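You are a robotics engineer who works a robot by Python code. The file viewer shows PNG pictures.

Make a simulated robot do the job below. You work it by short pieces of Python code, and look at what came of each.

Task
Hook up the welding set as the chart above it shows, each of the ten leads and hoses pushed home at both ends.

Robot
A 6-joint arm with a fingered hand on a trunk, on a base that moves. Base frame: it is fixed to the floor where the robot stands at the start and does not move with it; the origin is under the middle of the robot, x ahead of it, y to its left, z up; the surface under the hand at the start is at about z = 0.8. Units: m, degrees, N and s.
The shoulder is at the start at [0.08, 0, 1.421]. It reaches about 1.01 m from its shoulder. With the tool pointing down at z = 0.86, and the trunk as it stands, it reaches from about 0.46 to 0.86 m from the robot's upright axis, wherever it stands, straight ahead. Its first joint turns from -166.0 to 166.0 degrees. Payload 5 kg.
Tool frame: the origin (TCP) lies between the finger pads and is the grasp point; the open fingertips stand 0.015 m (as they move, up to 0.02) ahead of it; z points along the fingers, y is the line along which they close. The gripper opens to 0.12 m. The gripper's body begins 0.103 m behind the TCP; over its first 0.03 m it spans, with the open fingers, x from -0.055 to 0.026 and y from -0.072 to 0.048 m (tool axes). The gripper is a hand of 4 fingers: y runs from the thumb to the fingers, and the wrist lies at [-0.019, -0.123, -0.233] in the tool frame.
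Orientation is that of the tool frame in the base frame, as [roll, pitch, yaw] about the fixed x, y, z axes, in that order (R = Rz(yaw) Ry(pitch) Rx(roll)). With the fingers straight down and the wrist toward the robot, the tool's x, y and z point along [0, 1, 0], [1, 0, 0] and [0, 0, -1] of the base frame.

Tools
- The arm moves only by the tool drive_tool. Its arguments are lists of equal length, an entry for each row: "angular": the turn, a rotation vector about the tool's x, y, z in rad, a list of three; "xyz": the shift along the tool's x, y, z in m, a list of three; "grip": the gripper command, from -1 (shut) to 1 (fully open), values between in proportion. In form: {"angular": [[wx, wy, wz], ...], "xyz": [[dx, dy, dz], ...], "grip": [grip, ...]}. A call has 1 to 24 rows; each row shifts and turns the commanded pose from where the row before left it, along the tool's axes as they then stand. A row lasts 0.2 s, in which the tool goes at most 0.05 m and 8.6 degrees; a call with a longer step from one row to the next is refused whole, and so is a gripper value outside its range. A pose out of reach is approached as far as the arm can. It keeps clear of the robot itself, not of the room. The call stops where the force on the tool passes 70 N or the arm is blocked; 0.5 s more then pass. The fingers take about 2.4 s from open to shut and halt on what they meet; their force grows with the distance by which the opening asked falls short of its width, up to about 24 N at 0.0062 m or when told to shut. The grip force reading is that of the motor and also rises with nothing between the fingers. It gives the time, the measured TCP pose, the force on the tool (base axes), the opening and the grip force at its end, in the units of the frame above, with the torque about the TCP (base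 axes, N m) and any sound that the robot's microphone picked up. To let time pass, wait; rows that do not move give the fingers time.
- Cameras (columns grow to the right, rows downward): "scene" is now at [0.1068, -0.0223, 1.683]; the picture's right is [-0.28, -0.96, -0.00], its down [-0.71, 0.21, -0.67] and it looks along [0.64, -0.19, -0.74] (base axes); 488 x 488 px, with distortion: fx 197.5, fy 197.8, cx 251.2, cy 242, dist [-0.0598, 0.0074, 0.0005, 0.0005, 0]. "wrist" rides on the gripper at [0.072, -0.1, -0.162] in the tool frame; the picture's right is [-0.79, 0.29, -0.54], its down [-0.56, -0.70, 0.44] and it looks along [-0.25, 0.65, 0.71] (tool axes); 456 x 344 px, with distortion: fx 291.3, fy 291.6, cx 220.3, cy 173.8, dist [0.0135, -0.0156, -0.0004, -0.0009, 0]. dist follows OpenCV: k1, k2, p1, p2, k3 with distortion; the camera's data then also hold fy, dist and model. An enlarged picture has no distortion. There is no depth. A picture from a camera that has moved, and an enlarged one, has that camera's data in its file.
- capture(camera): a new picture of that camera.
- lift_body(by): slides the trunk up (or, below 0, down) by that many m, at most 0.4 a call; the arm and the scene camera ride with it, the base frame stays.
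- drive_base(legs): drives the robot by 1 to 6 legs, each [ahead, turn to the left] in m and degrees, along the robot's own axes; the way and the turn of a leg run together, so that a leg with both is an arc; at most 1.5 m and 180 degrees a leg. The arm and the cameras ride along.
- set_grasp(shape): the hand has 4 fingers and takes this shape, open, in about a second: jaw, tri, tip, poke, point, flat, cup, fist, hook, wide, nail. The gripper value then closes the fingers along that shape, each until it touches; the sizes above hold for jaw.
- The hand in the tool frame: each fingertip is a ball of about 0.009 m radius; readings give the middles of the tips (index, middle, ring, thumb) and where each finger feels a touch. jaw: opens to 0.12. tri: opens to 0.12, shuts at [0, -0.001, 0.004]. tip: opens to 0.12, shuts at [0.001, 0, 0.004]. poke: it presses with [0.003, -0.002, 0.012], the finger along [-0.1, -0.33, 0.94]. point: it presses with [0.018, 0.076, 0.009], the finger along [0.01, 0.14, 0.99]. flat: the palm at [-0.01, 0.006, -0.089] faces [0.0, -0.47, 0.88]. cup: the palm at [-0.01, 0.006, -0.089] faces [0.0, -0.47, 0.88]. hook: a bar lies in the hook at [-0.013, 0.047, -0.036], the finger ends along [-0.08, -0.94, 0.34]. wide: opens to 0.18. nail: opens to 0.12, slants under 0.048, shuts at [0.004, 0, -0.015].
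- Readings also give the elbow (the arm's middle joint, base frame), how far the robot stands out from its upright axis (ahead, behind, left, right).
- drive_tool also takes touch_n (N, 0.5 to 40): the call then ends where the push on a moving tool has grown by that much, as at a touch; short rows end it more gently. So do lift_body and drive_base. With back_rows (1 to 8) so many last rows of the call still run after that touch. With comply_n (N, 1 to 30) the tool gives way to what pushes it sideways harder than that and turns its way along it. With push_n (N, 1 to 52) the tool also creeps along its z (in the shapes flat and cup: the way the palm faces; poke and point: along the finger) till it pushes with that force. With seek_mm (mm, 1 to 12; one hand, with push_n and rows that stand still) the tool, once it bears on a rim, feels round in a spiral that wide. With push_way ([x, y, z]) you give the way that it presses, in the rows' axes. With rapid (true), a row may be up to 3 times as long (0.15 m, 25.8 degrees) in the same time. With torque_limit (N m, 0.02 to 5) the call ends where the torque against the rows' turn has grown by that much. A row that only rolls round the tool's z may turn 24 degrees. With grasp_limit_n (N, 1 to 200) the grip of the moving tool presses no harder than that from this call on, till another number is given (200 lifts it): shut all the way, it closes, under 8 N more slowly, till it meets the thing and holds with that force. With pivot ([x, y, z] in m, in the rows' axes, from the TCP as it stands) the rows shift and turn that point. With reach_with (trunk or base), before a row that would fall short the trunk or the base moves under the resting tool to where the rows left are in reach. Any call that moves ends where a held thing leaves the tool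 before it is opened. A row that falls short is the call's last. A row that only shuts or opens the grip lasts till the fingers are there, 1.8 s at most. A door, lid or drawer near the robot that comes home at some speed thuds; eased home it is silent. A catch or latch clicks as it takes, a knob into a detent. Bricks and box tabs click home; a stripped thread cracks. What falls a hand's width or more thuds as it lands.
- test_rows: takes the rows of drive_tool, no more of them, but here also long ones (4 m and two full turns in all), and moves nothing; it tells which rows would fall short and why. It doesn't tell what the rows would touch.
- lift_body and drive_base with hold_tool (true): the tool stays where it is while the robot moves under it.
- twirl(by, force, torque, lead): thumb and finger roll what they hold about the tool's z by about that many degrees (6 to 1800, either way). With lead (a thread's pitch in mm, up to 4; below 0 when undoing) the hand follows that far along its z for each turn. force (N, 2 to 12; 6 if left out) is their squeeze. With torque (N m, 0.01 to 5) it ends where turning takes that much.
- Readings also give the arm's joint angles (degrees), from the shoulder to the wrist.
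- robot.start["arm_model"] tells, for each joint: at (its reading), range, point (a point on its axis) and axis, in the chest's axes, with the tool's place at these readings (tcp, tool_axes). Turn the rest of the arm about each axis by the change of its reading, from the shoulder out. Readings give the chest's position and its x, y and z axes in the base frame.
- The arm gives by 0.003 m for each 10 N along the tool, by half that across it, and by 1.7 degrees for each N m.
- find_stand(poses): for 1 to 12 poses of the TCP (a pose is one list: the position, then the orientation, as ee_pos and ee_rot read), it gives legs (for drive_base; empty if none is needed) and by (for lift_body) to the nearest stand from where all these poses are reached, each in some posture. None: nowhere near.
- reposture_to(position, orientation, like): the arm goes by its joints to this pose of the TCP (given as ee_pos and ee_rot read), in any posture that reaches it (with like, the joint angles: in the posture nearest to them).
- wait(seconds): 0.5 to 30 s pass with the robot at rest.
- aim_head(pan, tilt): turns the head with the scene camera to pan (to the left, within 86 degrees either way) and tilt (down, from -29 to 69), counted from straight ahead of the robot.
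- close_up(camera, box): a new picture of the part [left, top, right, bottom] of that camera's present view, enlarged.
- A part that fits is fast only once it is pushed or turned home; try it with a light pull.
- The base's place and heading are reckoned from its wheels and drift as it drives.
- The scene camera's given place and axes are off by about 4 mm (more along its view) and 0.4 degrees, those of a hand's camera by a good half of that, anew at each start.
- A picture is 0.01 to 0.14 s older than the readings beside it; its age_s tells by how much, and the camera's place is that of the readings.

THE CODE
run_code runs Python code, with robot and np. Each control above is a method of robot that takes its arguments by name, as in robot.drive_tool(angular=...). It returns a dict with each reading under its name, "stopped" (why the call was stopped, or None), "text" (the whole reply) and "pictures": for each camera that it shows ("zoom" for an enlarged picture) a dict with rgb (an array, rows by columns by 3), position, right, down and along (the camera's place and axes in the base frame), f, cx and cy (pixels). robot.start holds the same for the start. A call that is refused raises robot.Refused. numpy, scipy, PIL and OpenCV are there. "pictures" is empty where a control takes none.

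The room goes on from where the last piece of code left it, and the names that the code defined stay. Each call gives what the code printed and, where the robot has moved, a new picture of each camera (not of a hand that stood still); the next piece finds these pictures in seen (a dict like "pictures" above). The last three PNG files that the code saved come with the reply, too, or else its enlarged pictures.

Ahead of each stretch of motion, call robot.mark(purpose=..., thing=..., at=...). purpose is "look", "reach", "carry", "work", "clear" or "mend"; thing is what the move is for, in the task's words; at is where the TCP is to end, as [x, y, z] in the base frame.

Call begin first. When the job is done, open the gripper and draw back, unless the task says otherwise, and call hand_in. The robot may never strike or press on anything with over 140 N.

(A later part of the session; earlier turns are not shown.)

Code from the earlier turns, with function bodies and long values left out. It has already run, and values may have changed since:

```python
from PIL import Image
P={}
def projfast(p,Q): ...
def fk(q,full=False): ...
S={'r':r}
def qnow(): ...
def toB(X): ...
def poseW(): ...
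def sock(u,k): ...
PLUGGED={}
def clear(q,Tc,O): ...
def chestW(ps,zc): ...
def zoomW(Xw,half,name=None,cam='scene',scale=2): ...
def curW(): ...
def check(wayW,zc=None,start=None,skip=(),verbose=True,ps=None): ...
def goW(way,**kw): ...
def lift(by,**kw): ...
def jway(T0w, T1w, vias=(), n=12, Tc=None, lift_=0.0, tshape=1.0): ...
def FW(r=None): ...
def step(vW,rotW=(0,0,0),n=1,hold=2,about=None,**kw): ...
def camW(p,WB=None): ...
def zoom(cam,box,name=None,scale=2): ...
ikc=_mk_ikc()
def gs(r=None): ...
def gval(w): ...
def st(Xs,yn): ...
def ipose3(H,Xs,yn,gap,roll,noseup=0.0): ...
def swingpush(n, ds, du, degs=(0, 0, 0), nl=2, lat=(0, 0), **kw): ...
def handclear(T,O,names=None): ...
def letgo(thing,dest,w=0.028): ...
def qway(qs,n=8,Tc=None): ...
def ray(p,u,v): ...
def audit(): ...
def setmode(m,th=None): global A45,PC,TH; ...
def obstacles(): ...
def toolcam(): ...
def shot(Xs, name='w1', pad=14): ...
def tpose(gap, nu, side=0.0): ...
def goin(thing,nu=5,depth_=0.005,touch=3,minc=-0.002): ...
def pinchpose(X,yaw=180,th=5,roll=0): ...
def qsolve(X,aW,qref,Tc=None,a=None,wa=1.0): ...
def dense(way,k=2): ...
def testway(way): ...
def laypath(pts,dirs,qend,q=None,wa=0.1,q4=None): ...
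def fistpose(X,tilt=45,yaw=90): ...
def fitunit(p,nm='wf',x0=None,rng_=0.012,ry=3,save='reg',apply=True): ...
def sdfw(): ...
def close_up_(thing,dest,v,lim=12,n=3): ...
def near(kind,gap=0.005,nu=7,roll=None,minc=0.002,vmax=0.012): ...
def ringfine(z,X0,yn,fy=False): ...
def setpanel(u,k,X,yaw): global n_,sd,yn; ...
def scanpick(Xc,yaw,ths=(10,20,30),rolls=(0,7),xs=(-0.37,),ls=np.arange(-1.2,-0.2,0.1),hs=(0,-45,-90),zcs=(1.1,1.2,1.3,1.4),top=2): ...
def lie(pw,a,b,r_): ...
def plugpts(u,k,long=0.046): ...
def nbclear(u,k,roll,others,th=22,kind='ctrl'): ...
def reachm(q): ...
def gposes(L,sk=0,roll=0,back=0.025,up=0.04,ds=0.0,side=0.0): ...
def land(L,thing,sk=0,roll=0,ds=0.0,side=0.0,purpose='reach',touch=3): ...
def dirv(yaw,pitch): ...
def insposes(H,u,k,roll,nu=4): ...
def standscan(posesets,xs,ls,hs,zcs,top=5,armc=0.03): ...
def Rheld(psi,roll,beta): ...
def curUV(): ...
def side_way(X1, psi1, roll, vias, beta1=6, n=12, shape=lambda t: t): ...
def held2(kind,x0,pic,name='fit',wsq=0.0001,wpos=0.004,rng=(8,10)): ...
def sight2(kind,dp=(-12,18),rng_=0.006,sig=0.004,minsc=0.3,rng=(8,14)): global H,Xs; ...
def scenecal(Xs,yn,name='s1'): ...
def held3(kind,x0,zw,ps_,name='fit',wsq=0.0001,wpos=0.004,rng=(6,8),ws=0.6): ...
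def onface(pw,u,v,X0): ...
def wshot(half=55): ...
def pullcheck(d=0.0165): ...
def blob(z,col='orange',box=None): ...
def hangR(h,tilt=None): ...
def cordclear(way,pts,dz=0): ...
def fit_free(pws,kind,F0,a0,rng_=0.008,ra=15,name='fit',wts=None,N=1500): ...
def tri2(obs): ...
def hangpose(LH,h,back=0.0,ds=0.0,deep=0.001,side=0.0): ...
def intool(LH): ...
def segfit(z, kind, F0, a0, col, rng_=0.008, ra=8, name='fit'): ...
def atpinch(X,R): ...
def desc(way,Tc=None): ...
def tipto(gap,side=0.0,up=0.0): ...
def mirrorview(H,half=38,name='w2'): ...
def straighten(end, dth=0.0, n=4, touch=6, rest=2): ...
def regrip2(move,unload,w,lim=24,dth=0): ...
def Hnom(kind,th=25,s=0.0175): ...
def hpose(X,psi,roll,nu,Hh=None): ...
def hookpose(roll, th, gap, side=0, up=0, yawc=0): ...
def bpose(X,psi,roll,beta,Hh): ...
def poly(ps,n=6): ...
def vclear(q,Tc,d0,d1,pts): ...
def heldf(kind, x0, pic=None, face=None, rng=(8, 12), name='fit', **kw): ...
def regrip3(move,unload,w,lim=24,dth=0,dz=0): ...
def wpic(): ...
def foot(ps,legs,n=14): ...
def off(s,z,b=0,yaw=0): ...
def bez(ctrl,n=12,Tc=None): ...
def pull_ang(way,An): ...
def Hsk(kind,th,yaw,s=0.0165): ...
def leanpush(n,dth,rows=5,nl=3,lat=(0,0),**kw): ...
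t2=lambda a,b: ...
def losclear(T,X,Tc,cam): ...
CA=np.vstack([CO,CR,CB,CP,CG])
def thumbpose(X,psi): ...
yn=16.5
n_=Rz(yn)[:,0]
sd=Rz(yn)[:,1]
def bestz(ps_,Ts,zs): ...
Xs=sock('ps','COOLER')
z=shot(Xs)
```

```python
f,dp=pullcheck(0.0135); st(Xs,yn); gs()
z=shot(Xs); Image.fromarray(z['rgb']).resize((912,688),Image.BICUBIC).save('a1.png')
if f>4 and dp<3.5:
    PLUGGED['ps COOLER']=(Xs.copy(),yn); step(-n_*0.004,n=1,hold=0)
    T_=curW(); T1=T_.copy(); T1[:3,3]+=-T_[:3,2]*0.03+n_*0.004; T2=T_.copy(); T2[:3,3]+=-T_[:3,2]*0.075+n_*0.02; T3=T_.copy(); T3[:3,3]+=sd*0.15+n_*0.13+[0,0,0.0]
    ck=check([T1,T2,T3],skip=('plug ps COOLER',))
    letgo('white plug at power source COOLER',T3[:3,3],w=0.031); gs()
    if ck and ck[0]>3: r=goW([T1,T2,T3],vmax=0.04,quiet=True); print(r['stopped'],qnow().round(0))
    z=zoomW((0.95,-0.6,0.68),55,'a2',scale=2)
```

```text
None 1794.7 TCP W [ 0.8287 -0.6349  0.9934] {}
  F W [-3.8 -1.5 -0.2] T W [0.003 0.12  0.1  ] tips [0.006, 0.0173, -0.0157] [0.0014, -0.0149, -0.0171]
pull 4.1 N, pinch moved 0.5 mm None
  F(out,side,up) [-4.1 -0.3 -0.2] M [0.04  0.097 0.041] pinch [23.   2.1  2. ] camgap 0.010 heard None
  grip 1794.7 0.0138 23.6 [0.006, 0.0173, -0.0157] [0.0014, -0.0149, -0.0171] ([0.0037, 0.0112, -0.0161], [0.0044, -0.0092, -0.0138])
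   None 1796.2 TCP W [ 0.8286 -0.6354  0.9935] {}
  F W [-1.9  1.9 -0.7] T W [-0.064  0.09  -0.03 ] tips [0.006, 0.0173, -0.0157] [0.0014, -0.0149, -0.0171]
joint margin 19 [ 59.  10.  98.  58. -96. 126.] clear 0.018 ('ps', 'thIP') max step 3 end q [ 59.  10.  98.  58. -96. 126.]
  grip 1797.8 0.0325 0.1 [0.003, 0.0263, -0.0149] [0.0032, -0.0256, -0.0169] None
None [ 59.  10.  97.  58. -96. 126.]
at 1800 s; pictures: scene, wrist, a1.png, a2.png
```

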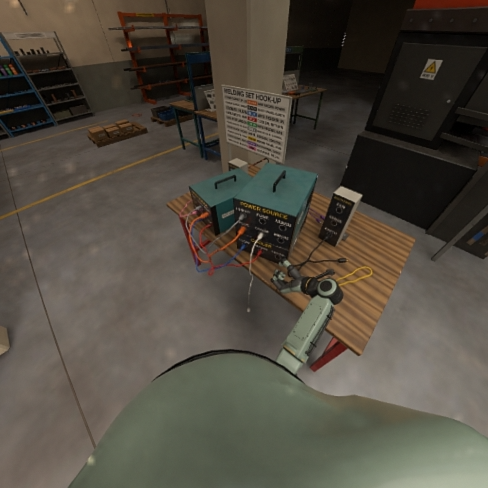

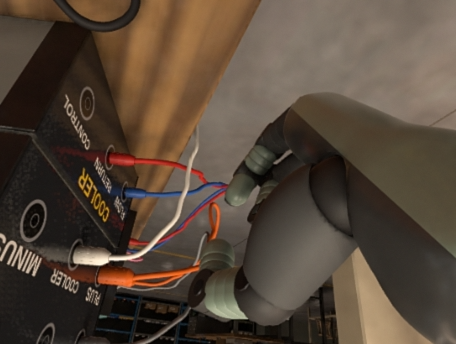

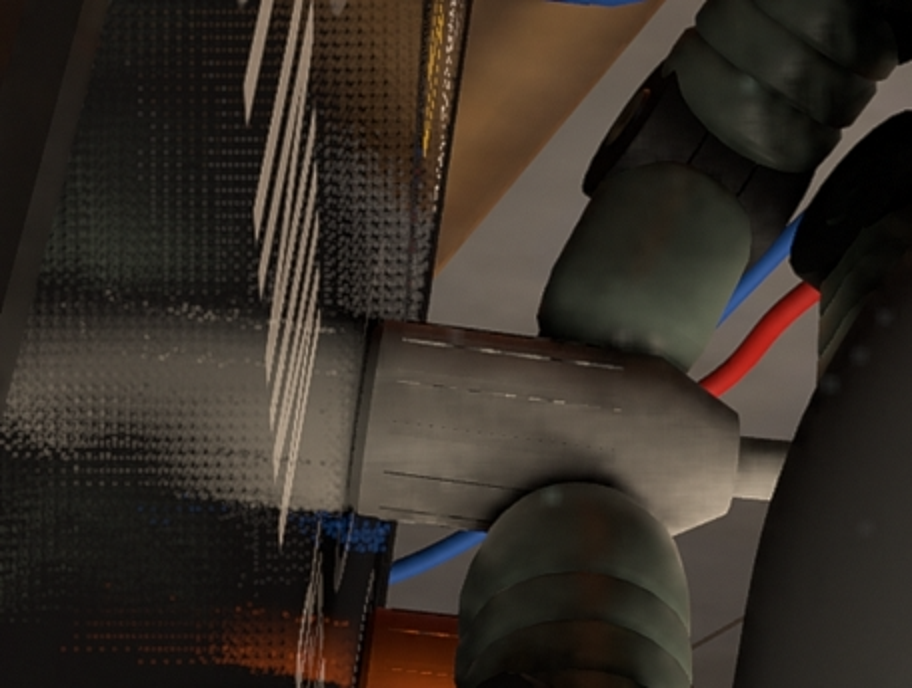

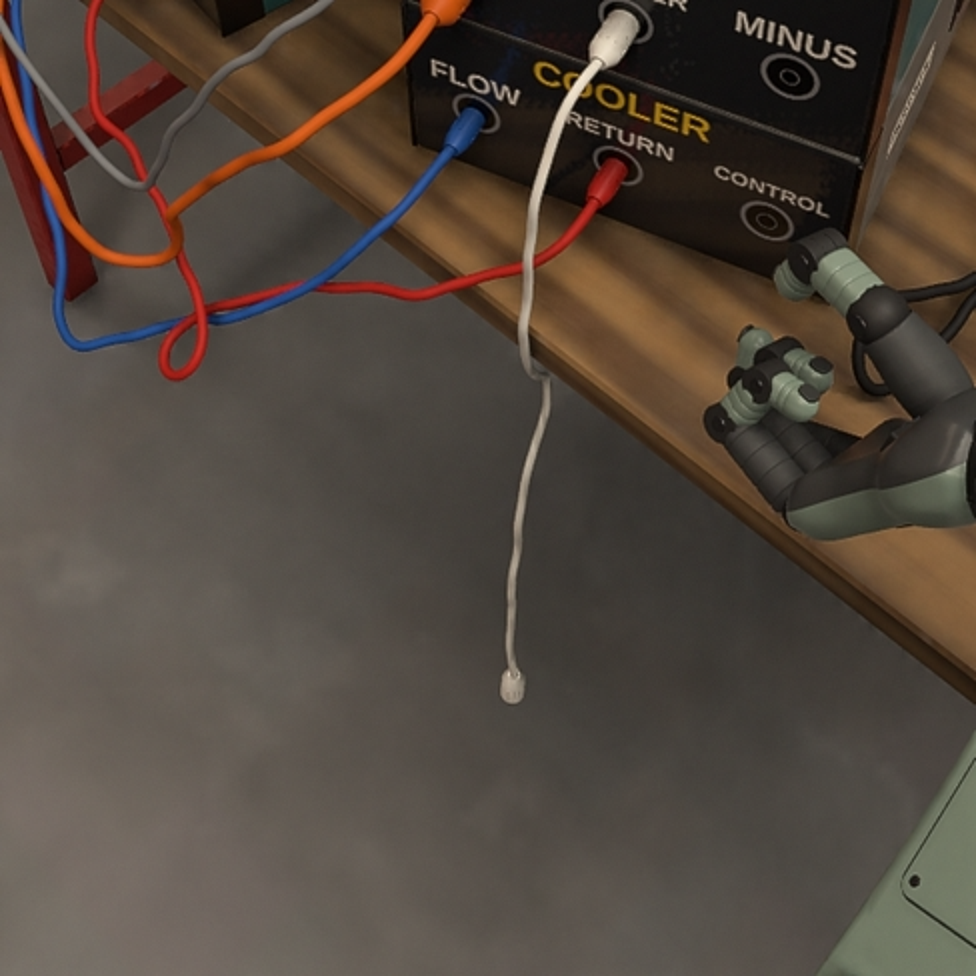

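```python
zs=zoomW((0.96,-0.58,0.38),40,'a3',scale=0); pa=camW(P['a2']); pa2=camW(zs)
o,dv=ray(pa,512/2,690/2); dv=np.array(dv)/np.linalg.norm(dv)
for t in (1.3,1.36,1.42,1.48): print(t,(np.array(o)+dv*t).round(3))
p0=camW(robot.capture(camera='wrist')['pictures']['wrist'])
print('kink',tri2([(pa,(530/2,368/2)),(p0,(181,196))]).round(3),tri2([(pa,(527/2,270/2)),(p0,(165,228))]).round(3))
o2,d2=ray(p0,196,127); o3,d3=ray(p0,197,135)
for uv in [(545,400),(525,490),(515,560),(513,620)]:
    X=tri2([(pa,(uv[0]/2,uv[1]/2)),(p0,(196,127))]); print(uv,X.round(3),projfast(p0,X).round(0))
```

```text
1.3 [ 0.99  -0.547  0.501]
1.36 [ 0.973 -0.564  0.446]
1.42 [ 0.957 -0.58   0.39 ]
1.48 [ 0.94  -0.597  0.335]
kink [ 0.93  -0.574  0.886] [ 0.913 -0.592  0.93 ]
(545, 400) [ 0.916 -0.585  0.782] [[204. 122.]]
(525, 490) [ 0.937 -0.579  0.762] [[220. 114.]]
(515, 560) [ 0.953 -0.566  0.757] [[234. 109.]]
(513, 620) [ 0.966 -0.548  0.76 ] [[247. 106.]]
at 1800 s; pictures: 1797_zoom.png
```

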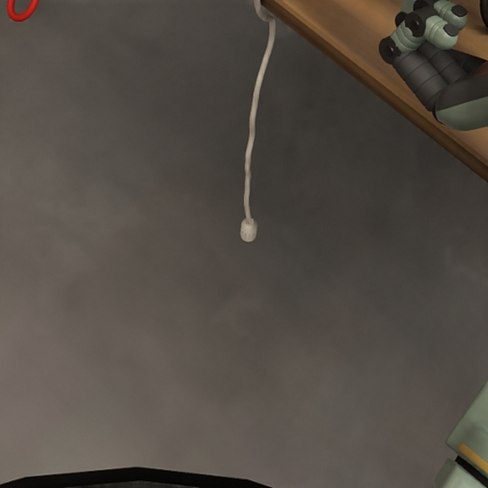

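```python
setmode('nail',17); LH=dict(F=np.array([0.952,-0.586,0.36]),a=np.array([0,0,-1.]),kind='ctrl')
CW=poly([(0.84,-0.62,0.99),(0.9,-0.6,0.96),(0.93,-0.578,0.88),(0.916,-0.585,0.78),(0.945,-0.587,0.55),(0.952,-0.586,0.4)]); CAll=np.vstack([CA,CW])
pe=poseW()
for zc in (0.8,0.86,0.92):
  Tl=chestW(pe,zc)
  for h in (-175,-165,-155):
    qs=[ikc(np.linalg.inv(Tl)@hangpose(LH,h,b)) for b in (0.12,0)]; print(zc,h,[q.round(0).astype(int).tolist() for q in qs],min(vclear(qs[0],Tl,0,1.43-zc,CAll)))
```

```text
0.8 -175 [[-1, -12, 121, -34, -38, -46], [16, -2, 110, -8, -33, -72]] 0.121
0.8 -165 [[10, -17, 124, 1, -31, -80], [22, -2, 111, 21, -34, -100]] 0.121
0.8 -155 [[24, -17, 125, 39, -39, -117], [29, -1, 109, 43, -43, -121]] 0.121
0.86 -175 [[-1, -13, 112, -44, -30, -35], [16, -3, 101, -11, -23, -68]] 0.121
0.86 -165 [[10, -17, 115, 1, -21, -80], [22, -3, 102, 29, -25, -109]] 0.121
0.86 -155 [[24, -18, 115, 49, -31, -130], [29, -2, 100, 52, -36, -133]] 0.121
0.92 -175 [[-1, -13, 101, -60, -24, -17], [16, -2, 91, -19, -13, -60]] 0.121
0.92 -165 [[10, -17, 104, 1, -11, -81], [22, -3, 91, 44, -17, -125]] 0.121
0.92 -155 [[24, -18, 105, 64, -26, -147], [29, -1, 90, 65, -31, -149]] 0.121
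at 1800 s; pictures: none, as the robot has not moved
```

```python
HH=-171; Tl=chestW(pe,0.82); qp=ikc(np.linalg.inv(Tl)@hangpose(LH,HH,0.11)); print(qp.round(0))
way=bez([qnow(),[45,-2,112,40,-75,70],[15,-12,118,5,-45,-20],qp],12); ck=check(way); print(cordclear(way,CAll),[T[:3,3].round(2).tolist() for T in way[::2]]); ok=testway(way)
if ok and ck and ck[1]>0.03 and cordclear(way,CAll)>0.04:
    robot.mark(purpose='reach',thing='free plug of the white lead',at=toB(hangpose(LH,HH)[:3,3]).tolist())
    r=goW(way,grip=gval(0.034),vmax=0.045,wmax=8.4,quiet=True); print(r['stopped'],qnow().round(0))
    print([clear(qnow(),chestW(pe,zc),obstacles())[:3] for zc in (1.3,1.25,1.2)])
    lift(-0.31); z=zoomW((0.96,-0.58,0.38),50,'a3',scale=2)
```

```text
[  5. -14. 119. -22. -30. -58.]
joint margin 16 [  5. -14. 119. -22. -30. -58.] clear 0.116 ('table', 'idxPIP') max step 4 end q [  5. -14. 119. -22. -30. -58.]
0.063 [[0.93, -0.48, 0.98], [0.97, -0.52, 0.96], [1.02, -0.55, 0.93], [1.04, -0.55, 0.91], [1.04, -0.56, 0.92], [1.04, -0.57, 0.96]]
every row is in reach
None [  5. -14. 119. -22. -30. -58.]
[(np.float64(0.16851095278287567), 'table', 'thIP'), (np.float64(0.1568724272893735), 'table', 'thIP'), (np.float64(0.15614447602880327), 'table', 'thIP')]
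stopped: None | time_s: 1811.7 | ee_pos: [1.3164, -0.1738, 0.6806] | chest position: [1.9018, -0.0638, 1.1205]
at 1812 s; pictures: scene, wrist, a3.png
```

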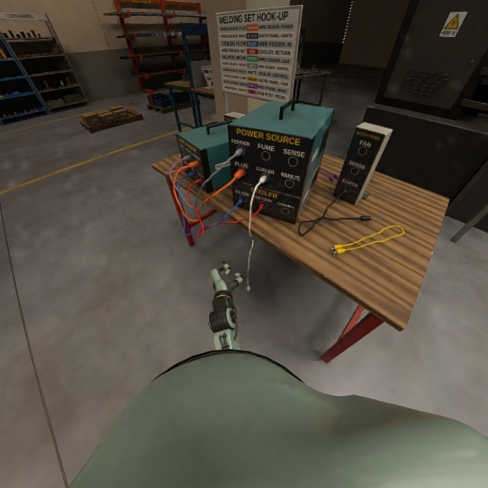

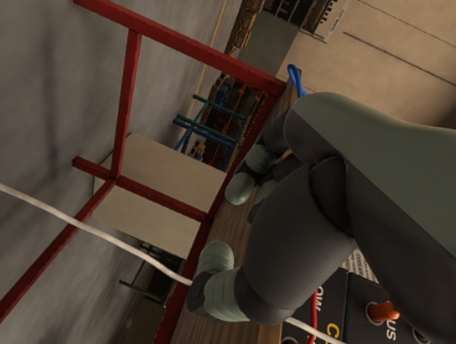

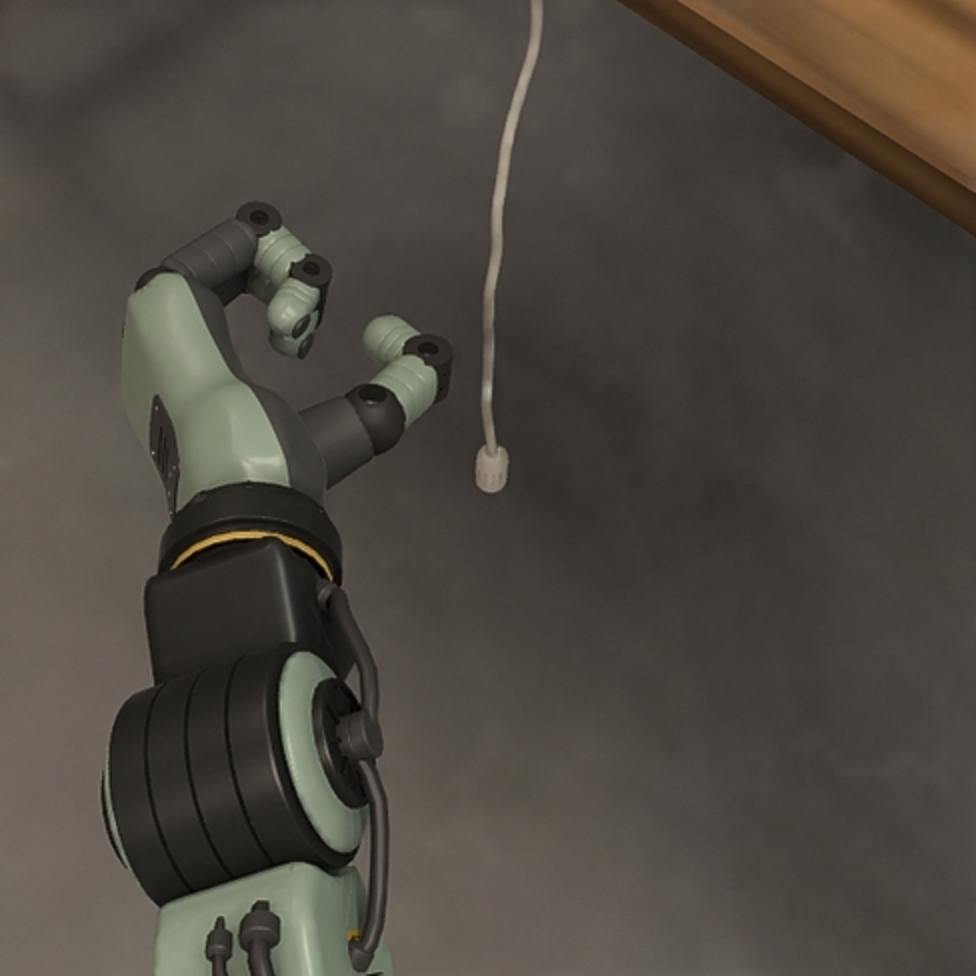

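```python
pc=camW(P['a3']); Xh=tri2([(pa,(512/2,688/2)),(pc,(492/2,470/2))]); print(Xh)
dz=np.clip(Xh[2]-0.378,-0.05,0.05); lift(-0.30+dz)
z=robot.capture(camera='wrist')['pictures']['wrist']; print(projfast(camW(z),Xh))
z=zoomW(Xh,70,'w1',cam='wrist',scale=0); pw1=camW(z); zs=zoomW(Xh,30,'a4',scale=0)
LH=fit_free([pw1,camW(zs)],'ctrl',Xh-[0,0,0.016],np.array([0,0,-1.]),rng_=0.025,ra=12,N=3000,wts=[1,0.5]); intool(LH)
```

```text
[ 0.9412 -0.5947  0.3449]
stopped: None | time_s: 1816.2 | ee_pos: [1.3179, -0.1742, 0.3452] | chest position: [1.9018, -0.0644, 0.7883]
[[189.0127 273.2589]]
free F [ 0.9349 -0.6036  0.3183] a [ 0.066 -0.029 -0.997] score 0.67 others [(0.67, [10.0, 3.0, -3.0]), (0.67, [10.0, 3.0, -3.0]), (0.58, [11.0, -0.0, -6.0]), (0.58, [11.0, -0.0, -6.0])]
axis off pinch: y 9.5 up(toward palm) -132.7, behind face 21.9 yaw 2.1 th_eff 13.3
at 1816 s; pictures: scene, wrist, fit.png
```

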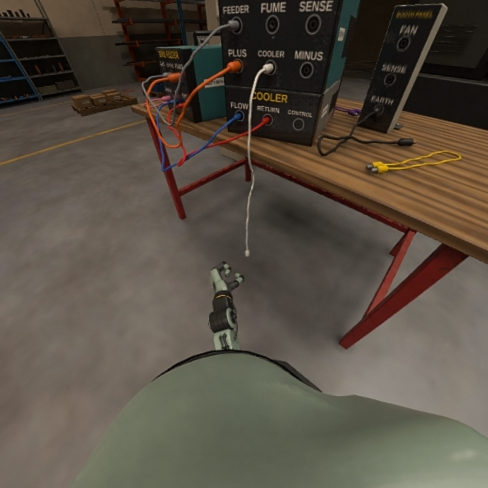

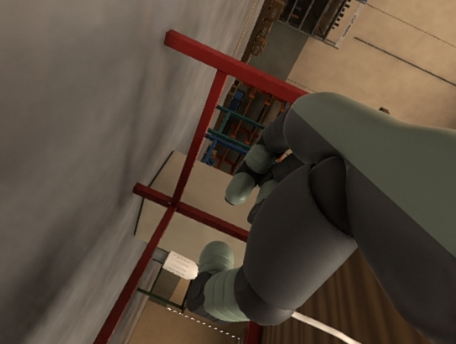

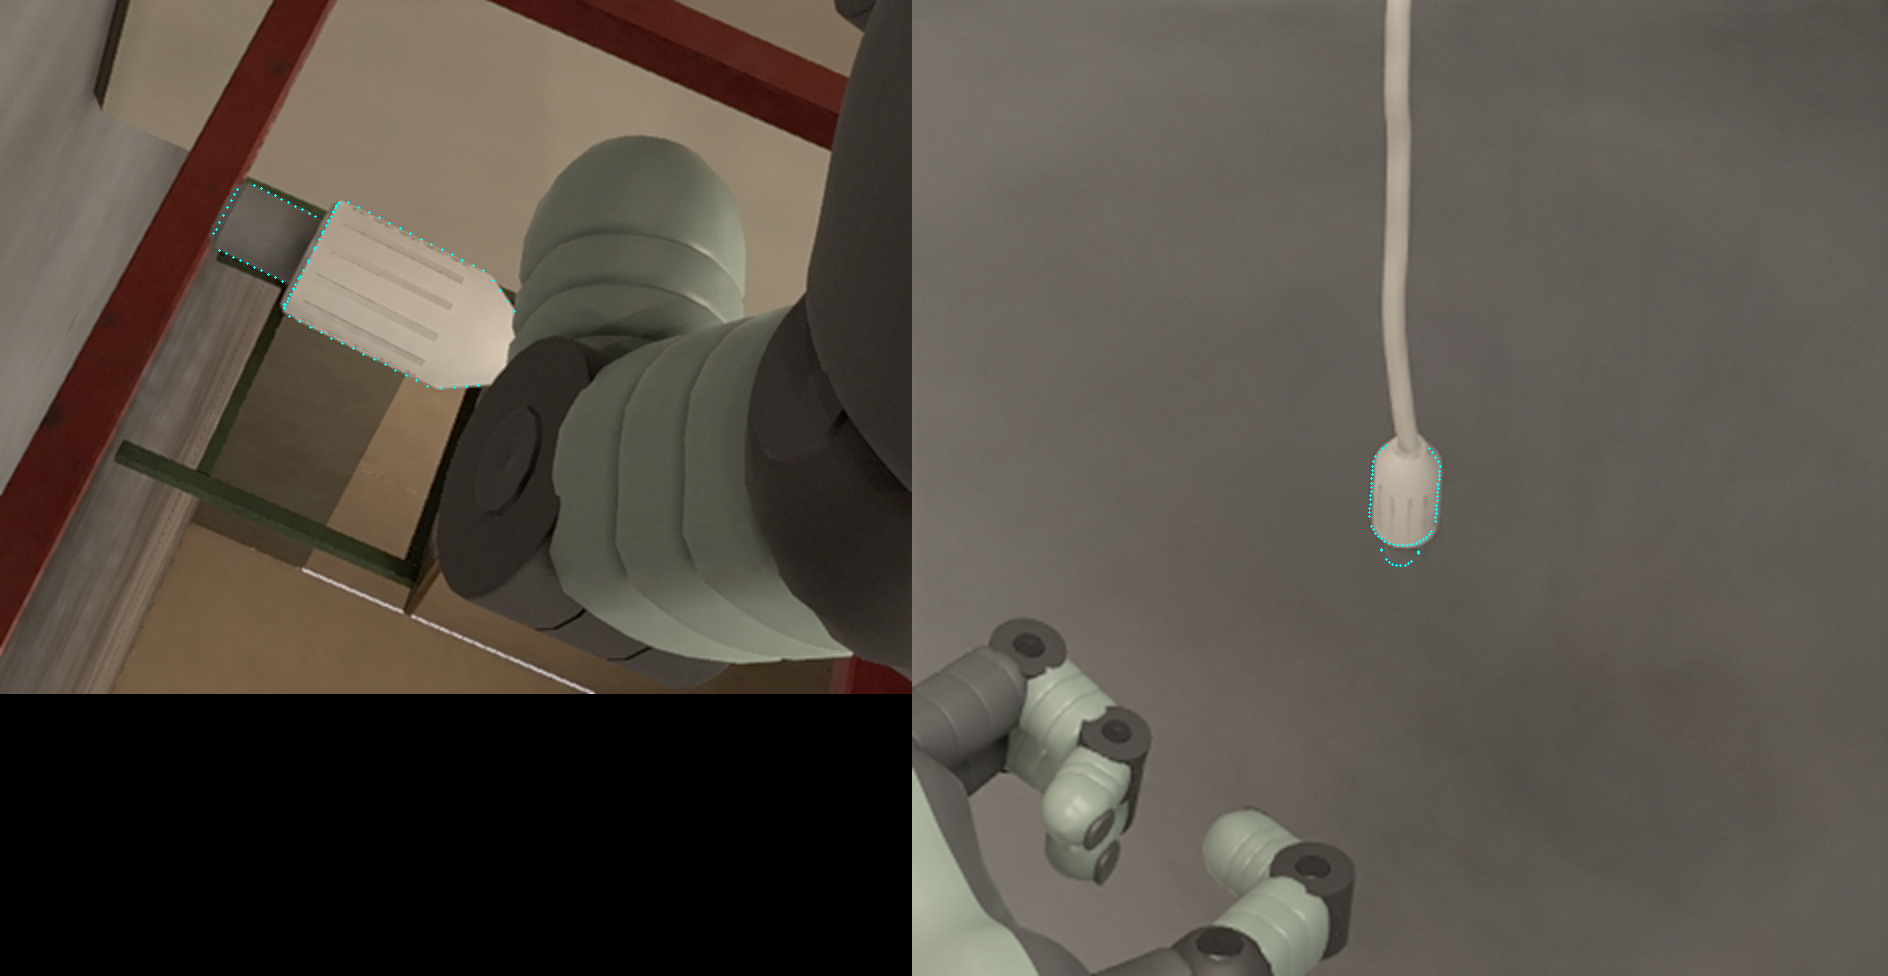

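```python
setmode('nail',18); T=hangpose(LH,HH,0.02); way=jway(curW(),T,n=4); print(check(way+[hangpose(LH,HH)]))
r=goW(way,grip=gval(0.032),vmax=0.03,wmax=6,quiet=True); print(r['stopped'],r['time_s'],qnow().round(0))
z=zoomW(LH['F']+[0,0,0.012],60,'w2',cam='wrist',scale=0); pw2=camW(z)
LH=fit_free([pw2,pw1],'ctrl',LH['F'],LH['a'],rng_=0.008,ra=8,wts=[1,0.5]); intool(LH)
```

```text
joint margin 17 [  6. -13. 118. -20. -30. -60.] clear 0.304 ('floor', 'cam') max step 5 end q [ 20.   1. 104.   9. -31. -84.]
(np.float64(16.71570532835858), np.float64(0.30430577967098416), np.float64(5.481284181539451))
None 1817.7 [ 18.  -1. 106.   5. -32. -80.]
free F [ 0.9352 -0.6045  0.3187] a [-0.017 -0.091 -0.996] score 0.58 others [(0.58, [-1.0, 2.0, 6.0]), (0.58, [-1.0, 2.0, 6.0]), (0.58, [-1.0, 2.0, 6.0]), (0.58, [-1.0, 2.0, 6.0])]
axis off pinch: y -4.2 up(toward palm) -16.6, behind face 19.9 yaw 3.1 th_eff 23.5
at 1818 s; pictures: scene, wrist, fit.png
```

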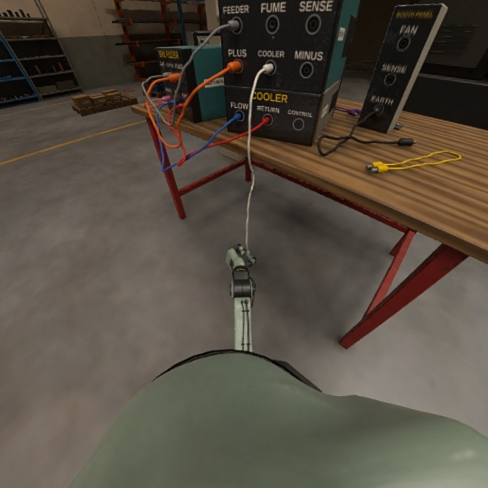

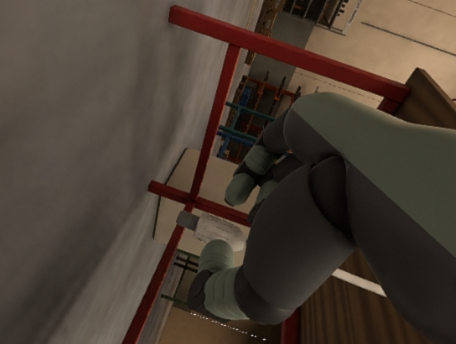

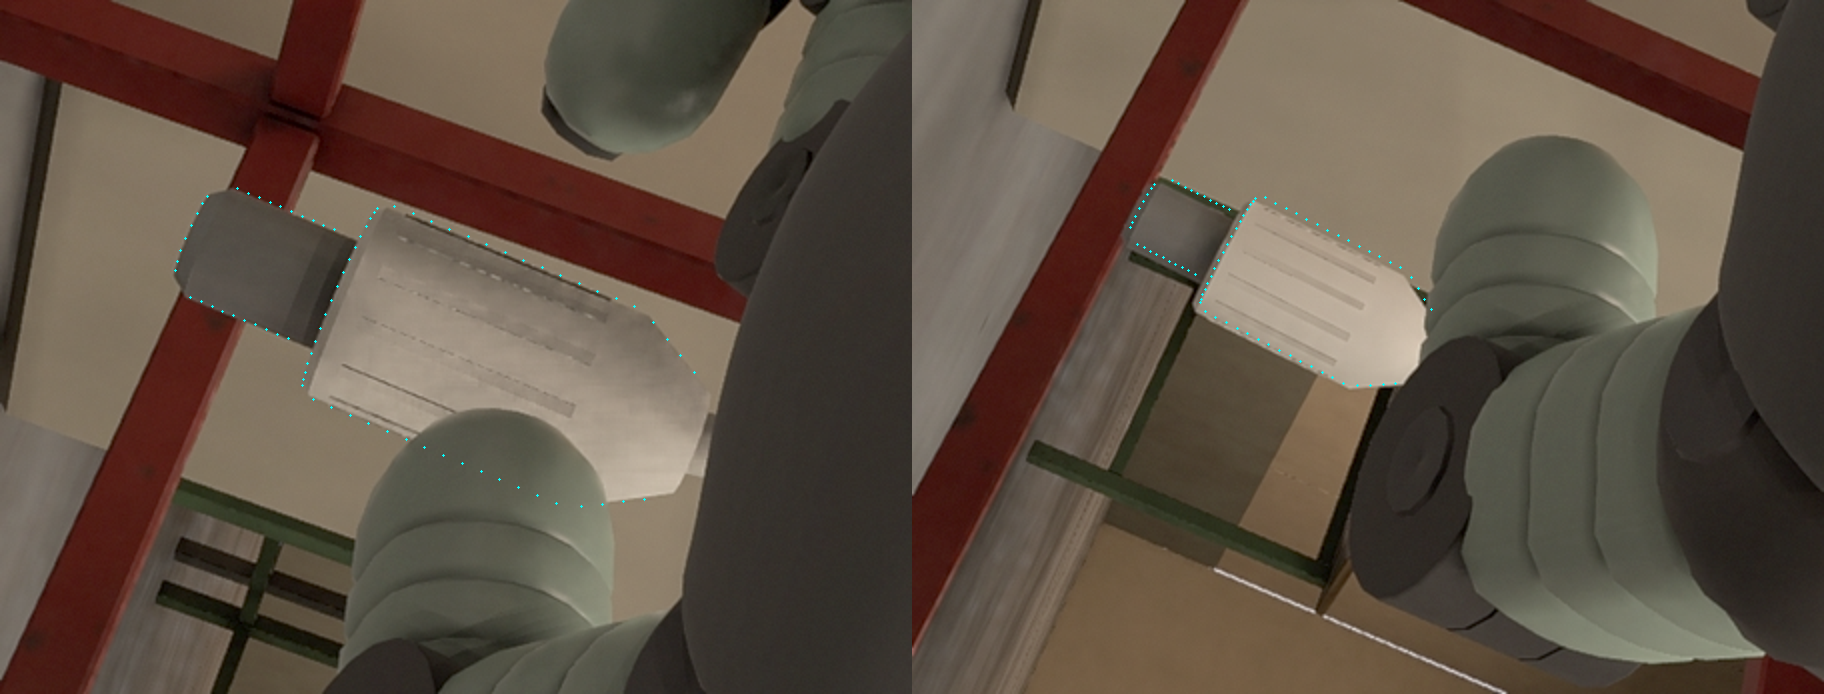

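```python
LH['a']=np.array([0.04,-0.045,-1]); LH['a']/=np.linalg.norm(LH['a']); setmode('nail',17)
T=hangpose(LH,HH,0.0,ds=0.0005,deep=0.0); T1=hangpose(LH,HH,0.011,ds=0.0005)
r=goW([T1,T],vmax=0.008,wmax=5,quiet=True); print(r['stopped'],r['time_s']); gs()
z=zoomW(LH['F']+[0,0,0.012],60,'w3',cam='wrist',scale=0); pw3=camW(z)
LH3=fit_free([pw3],'ctrl',LH['F'],LH['a'],rng_=0.008,ra=8); intool(LH3)
```

```text
None 1818.9
  grip 1818.9 0.0332 0.1 [0.0029, 0.0265, -0.0148] [0.0032, -0.0271, -0.0178] None
free F [ 0.9331 -0.6055  0.3181] a [-0.03  -0.098 -0.995] score 0.83 others [(0.83, [1.0, 2.0, 5.0]), (0.83, [1.0, 2.0, 5.0]), (0.83, [1.0, 2.0, 5.0]), (0.83, [3.0, 2.0, 4.0])]
axis off pinch: y -4.1 up(toward palm) 0.0, behind face 20.4 yaw 2.3 th_eff 21.4
at 1819 s; pictures: scene, wrist, fit.png
```

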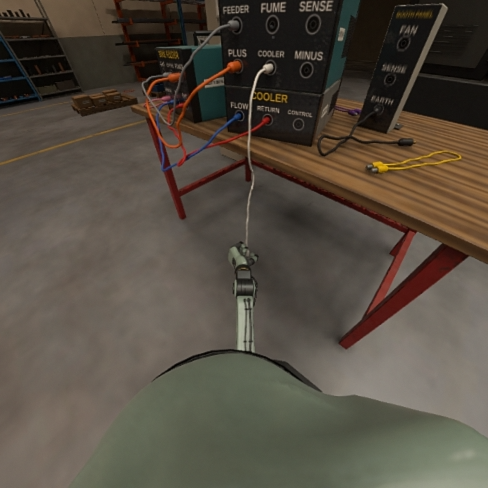

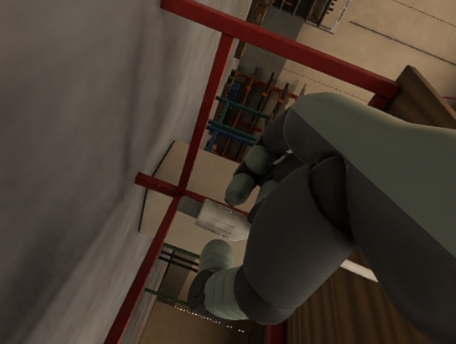

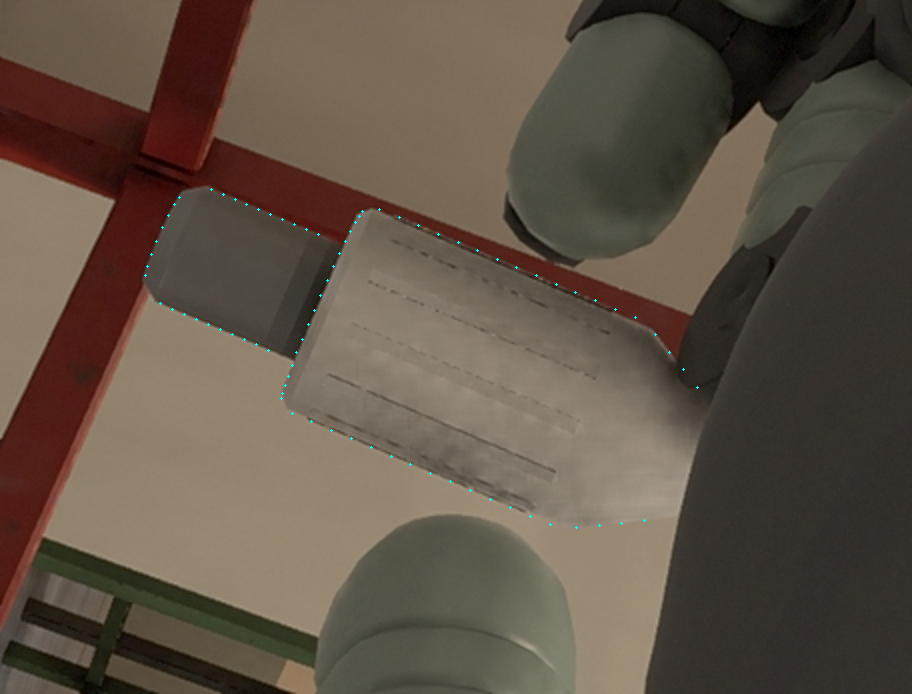

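```python
S['grip']=-1
r=robot.drive_tool(angular=[[0,0,0]]*3,xyz=[[0,0,0]]*3,grip=[-1]*3,grasp_limit_n=14); S['r']=r; gs()
H=held2('ctrl',np.array([0,0,20,0,-2.]),zoom('wrist',[150,150,310,270]),rng=(8,12)); q0=qnow(); print(q0.round(0))
Xs=sock('ps','CONTROL'); pe=poseW(); z0=S['r']['chest position'][2]
Tg=ipose3(H,Xs,yn,0.04,60,5)
for zc in (1.3,1.36,1.42): print(zc,ikc(np.linalg.inv(chestW(pe,zc))@Tg).round(0))
qB=np.array([8,-2,120,5,-48,-15.]); qC=np.array([12,0,116,12,-66,80.])
for zc,qq in ((z0,qB),(z0+0.3,qB),(z0+0.3,qC),(z0+0.6,qC)): desc([chestW(pe,zc)@fk(qq)],chestW(pe,zc))
```

```text
grip 1820.6 0.0129 13.9 [0.0051, 0.0142, -0.0153] [0.0033, -0.0191, -0.0168] ([0.0049, 0.0082, -0.0139], [0.0044, -0.0109, -0.0186])
held2 [-0.2 -0.4 19.5 -0.4 -4.2] score 0.80 tip [ 0.0367 -0.0018 -0.0034] next [(0.8, 0, -4), (0.8, 0, -4), (0.8, 0, -4), (0.8, 0, -4), (0.79, -3, 0)]
[ 19.   1. 103.   8. -27. -84.]
1.3 [ 39.  20.  97.  15. -94. 123.]
1.36 [ 39.  18.  91.  15. -85. 120.]
1.42 [ 39.  17.  82.  16. -75. 118.]
  pinch [ 1.09 -0.66  0.39] nose yaw -39 up -27 U up -45 [8, -2, 120, 5, -48, -15]
  pinch [ 1.09 -0.66  0.69] nose yaw -39 up -27 U up -45 [8, -2, 120, 5, -48, -15]
  pinch [ 1.1  -0.67  0.66] nose yaw -103 up 34 U up -46 [12, 0, 116, 12, -66, 80]
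  pinch [ 1.1  -0.67  0.96] nose yaw -103 up 34 U up -46 [12, 0, 116, 12, -66, 80]
at 1821 s; pictures: scene, wrist, fit.png
```

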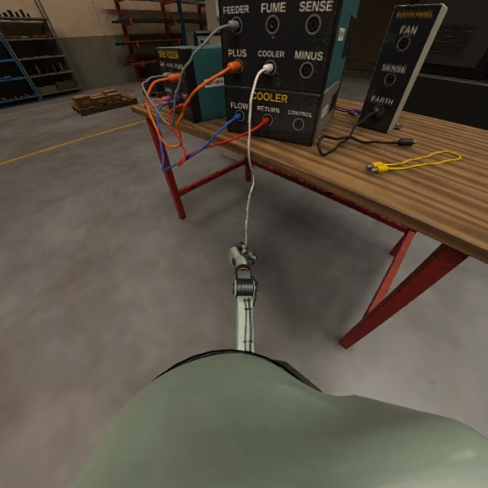

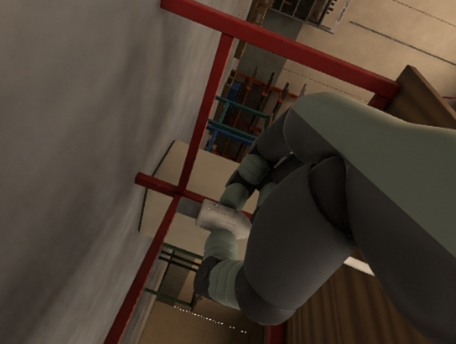

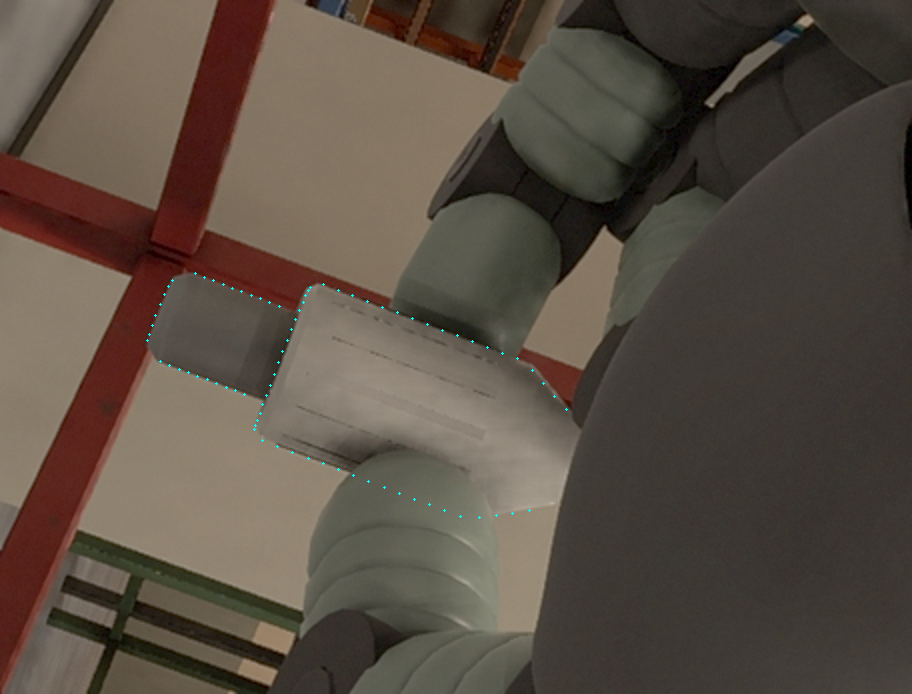

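```python
qB=np.array([20,-1,126,8,-46,-20.]); qC=np.array([24,-4,122,14,-64,78.])
for zc,qq in ((z0,qB),(z0+0.3,qB),(z0+0.3,qC),(z0+0.6,qC)): desc([chestW(pe,zc)@fk(qq)],chestW(pe,zc))
T1c=chestW(pe,z0); T2c=chestW(pe,z0+0.3); T3c=chestW(pe,z0+0.6)
print(vclear(qB,T1c,0,0.3,CA),vclear(qC,T2c,0,0.3,CA),[round(float(clear(qC,chestW(pe,z0+d),obstacles())[0]),3) for d in (0.3,0.4,0.5,0.6)],[round(float(clear(qB,chestW(pe,z0+d),obstacles())[0]),3) for d in (0.2,0.3)])
w1=bez([q0,qB],6); print(check(w1)); testway(w1)
qg=ikc(np.linalg.inv(T3c)@Tg); w3=bez([qC,[30,4,108,16,-74,105],qg],8,T3c); desc(w3,T3c); print(check(w3,zc=z0+0.6,start=T3c@fk(qC)))
```

```text
pinch [ 1.   -0.6   0.46] nose yaw -54 up -29 U up -36 [20, -1, 126, 8, -46, -20]
  pinch [ 1.   -0.6   0.76] nose yaw -54 up -29 U up -36 [20, -1, 126, 8, -46, -20]
  pinch [ 1.03 -0.59  0.69] nose yaw -113 up 38 U up -44 [24, -4, 122, 14, -64, 78]
  pinch [ 1.03 -0.59  0.99] nose yaw -113 up 38 U up -44 [24, -4, 122, 14, -64, 78]
[0.222, 0.181, 0.142, 0.102, 0.07, 0.052] [0.149, 0.109, 0.081, 0.082, 0.115, 0.124] [0.085, 0.063, 0.097, 0.116] [0.08, 0.068]
joint margin 9 [ 20.  -1. 126.   8. -46. -20.] clear 0.220 ('table', 'palm') max step 5 end q [ 20.  -1. 126.   8. -46. -20.]
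(np.float64(8.963464212282815), np.float64(0.2201876622705166), np.float64(4.924654599942329))
every row is in reach
  pinch [ 1.01 -0.58  0.97] nose yaw -122 up 35 U up -41 [26, -2, 118, 14, -66, 85]
  pinch [ 0.99 -0.58  0.95] nose yaw -131 up 32 U up -38 [27, 0, 115, 15, -69, 91]
  pinch [ 0.97 -0.57  0.93] nose yaw -139 up 27 U up -36 [29, 3, 111, 15, -71, 96]
  pinch [ 0.95 -0.57  0.91] nose yaw -146 up 22 U up -34 [31, 5, 106, 15, -73, 102]
  pinch [ 0.92 -0.56  0.9 ] nose yaw -152 up 17 U up -32 [33, 8, 102, 16, -75, 107]
  pinch [ 0.9  -0.54  0.88] nose yaw -158 up 12 U up -31 [35, 11, 97, 16, -77, 111]
  pinch [ 0.87 -0.53  0.87] nose yaw -163 up 7 U up -30 [37, 14, 92, 16, -79, 115]
  pinch [ 0.85 -0.51  0.86] nose yaw -168 up 3 U up -30 [39, 17, 87, 16, -80, 119]
joint margin 14 [ 25.  -4. 121.  14. -65.  80.] clear 0.009 ('table', 'idx') max step 4 end q [ 39.  17.  87.  16. -81. 119.]
(np.float64(13.701305183976103), np.float64(0.008959438135593311), np.float64(3.6991512051346263))
at 1821 s; pictures: scene, wrist
```

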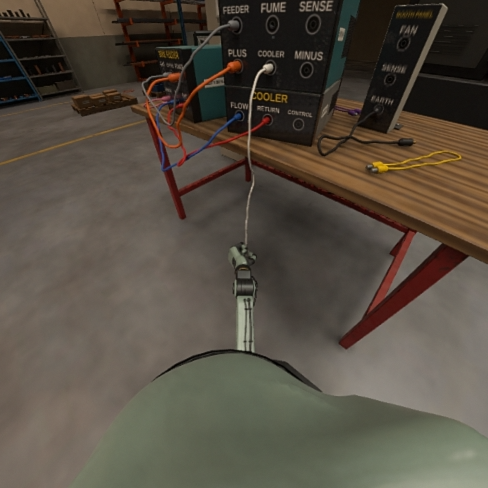

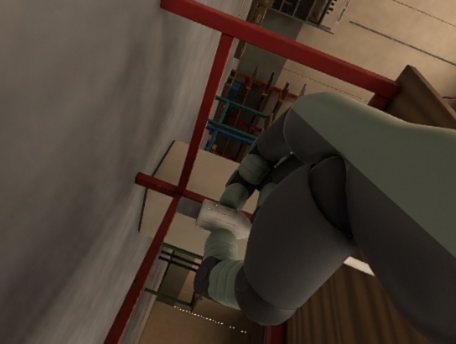

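```python
qB=np.array([23,-4,124,8,-46,-20.]); qC=np.array([27,-3,123,14,-64,78.])
robot.mark(purpose='carry',thing='white lead to cooler CONTROL',at=toB(Xs+n_*0.03).tolist())
r=goW(bez([qnow(),qB],6),vmax=0.03,wmax=8.4,quiet=True); print(r['stopped']); lift(0.25); gs()
w2=bez([qnow(),qC],8); ck=check(w2); print(cordclear(w2,CA))
if ck and ck[1]>0.03:
    r=goW(w2,vmax=0.03,wmax=8.4,quiet=True); print(r['stopped']); lift(0.30); gs(); FW()
    H=held2('ctrl',H['x'],zoom('wrist',[150,150,310,270]),rng=(10,14))
    z=zoomW((0.95,-0.58,0.85),45,'a2',scale=2)
```

```text
None
stopped: None | time_s: 1826.5 | ee_pos: [1.2699, -0.128, 0.6529] | chest position: [1.9024, -0.0644, 1.0365]
  grip 1826.5 0.0119 14.0 [0.0055, 0.013, -0.0141] [0.0033, -0.0191, -0.0168] ([0.0046, 0.008, -0.0139], [0.0034, -0.0118, -0.0173])
joint margin 11 [ 24.  -4. 124.   9. -47. -19.] clear 0.067 ('table', 'palm2') max step 5 end q [ 27.  -3. 123.  14. -64.  78.]
0.102
None
stopped: None | time_s: 1833.9 | ee_pos: [1.2784, -0.1577, 0.9425] | chest position: [1.9018, -0.0642, 1.3365]
  grip 1833.9 0.0118 14.4 [0.0064, 0.0132, -0.0142] [0.0016, -0.0195, -0.0169] ([0.0049, 0.0082, -0.0138], [0.0023, -0.0108, -0.0169])
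  F W [0.2 0.2 0. ] T W [-0.022 -0.005  0.   ] tips [0.0064, 0.0132, -0.0142] [0.0016, -0.0195, -0.0169]
held2 [ 0.4  0.1 20.  -3.  -5.3] score 0.71 tip [ 0.036  -0.0028 -0.0021] next [(0.71, -3, -5), (0.71, -3, -5), (0.71, -3, -5), (0.71, -3, -5), (0.71, -3, -5)]
at 1834 s; pictures: scene, wrist, fit.png, a2.png
```

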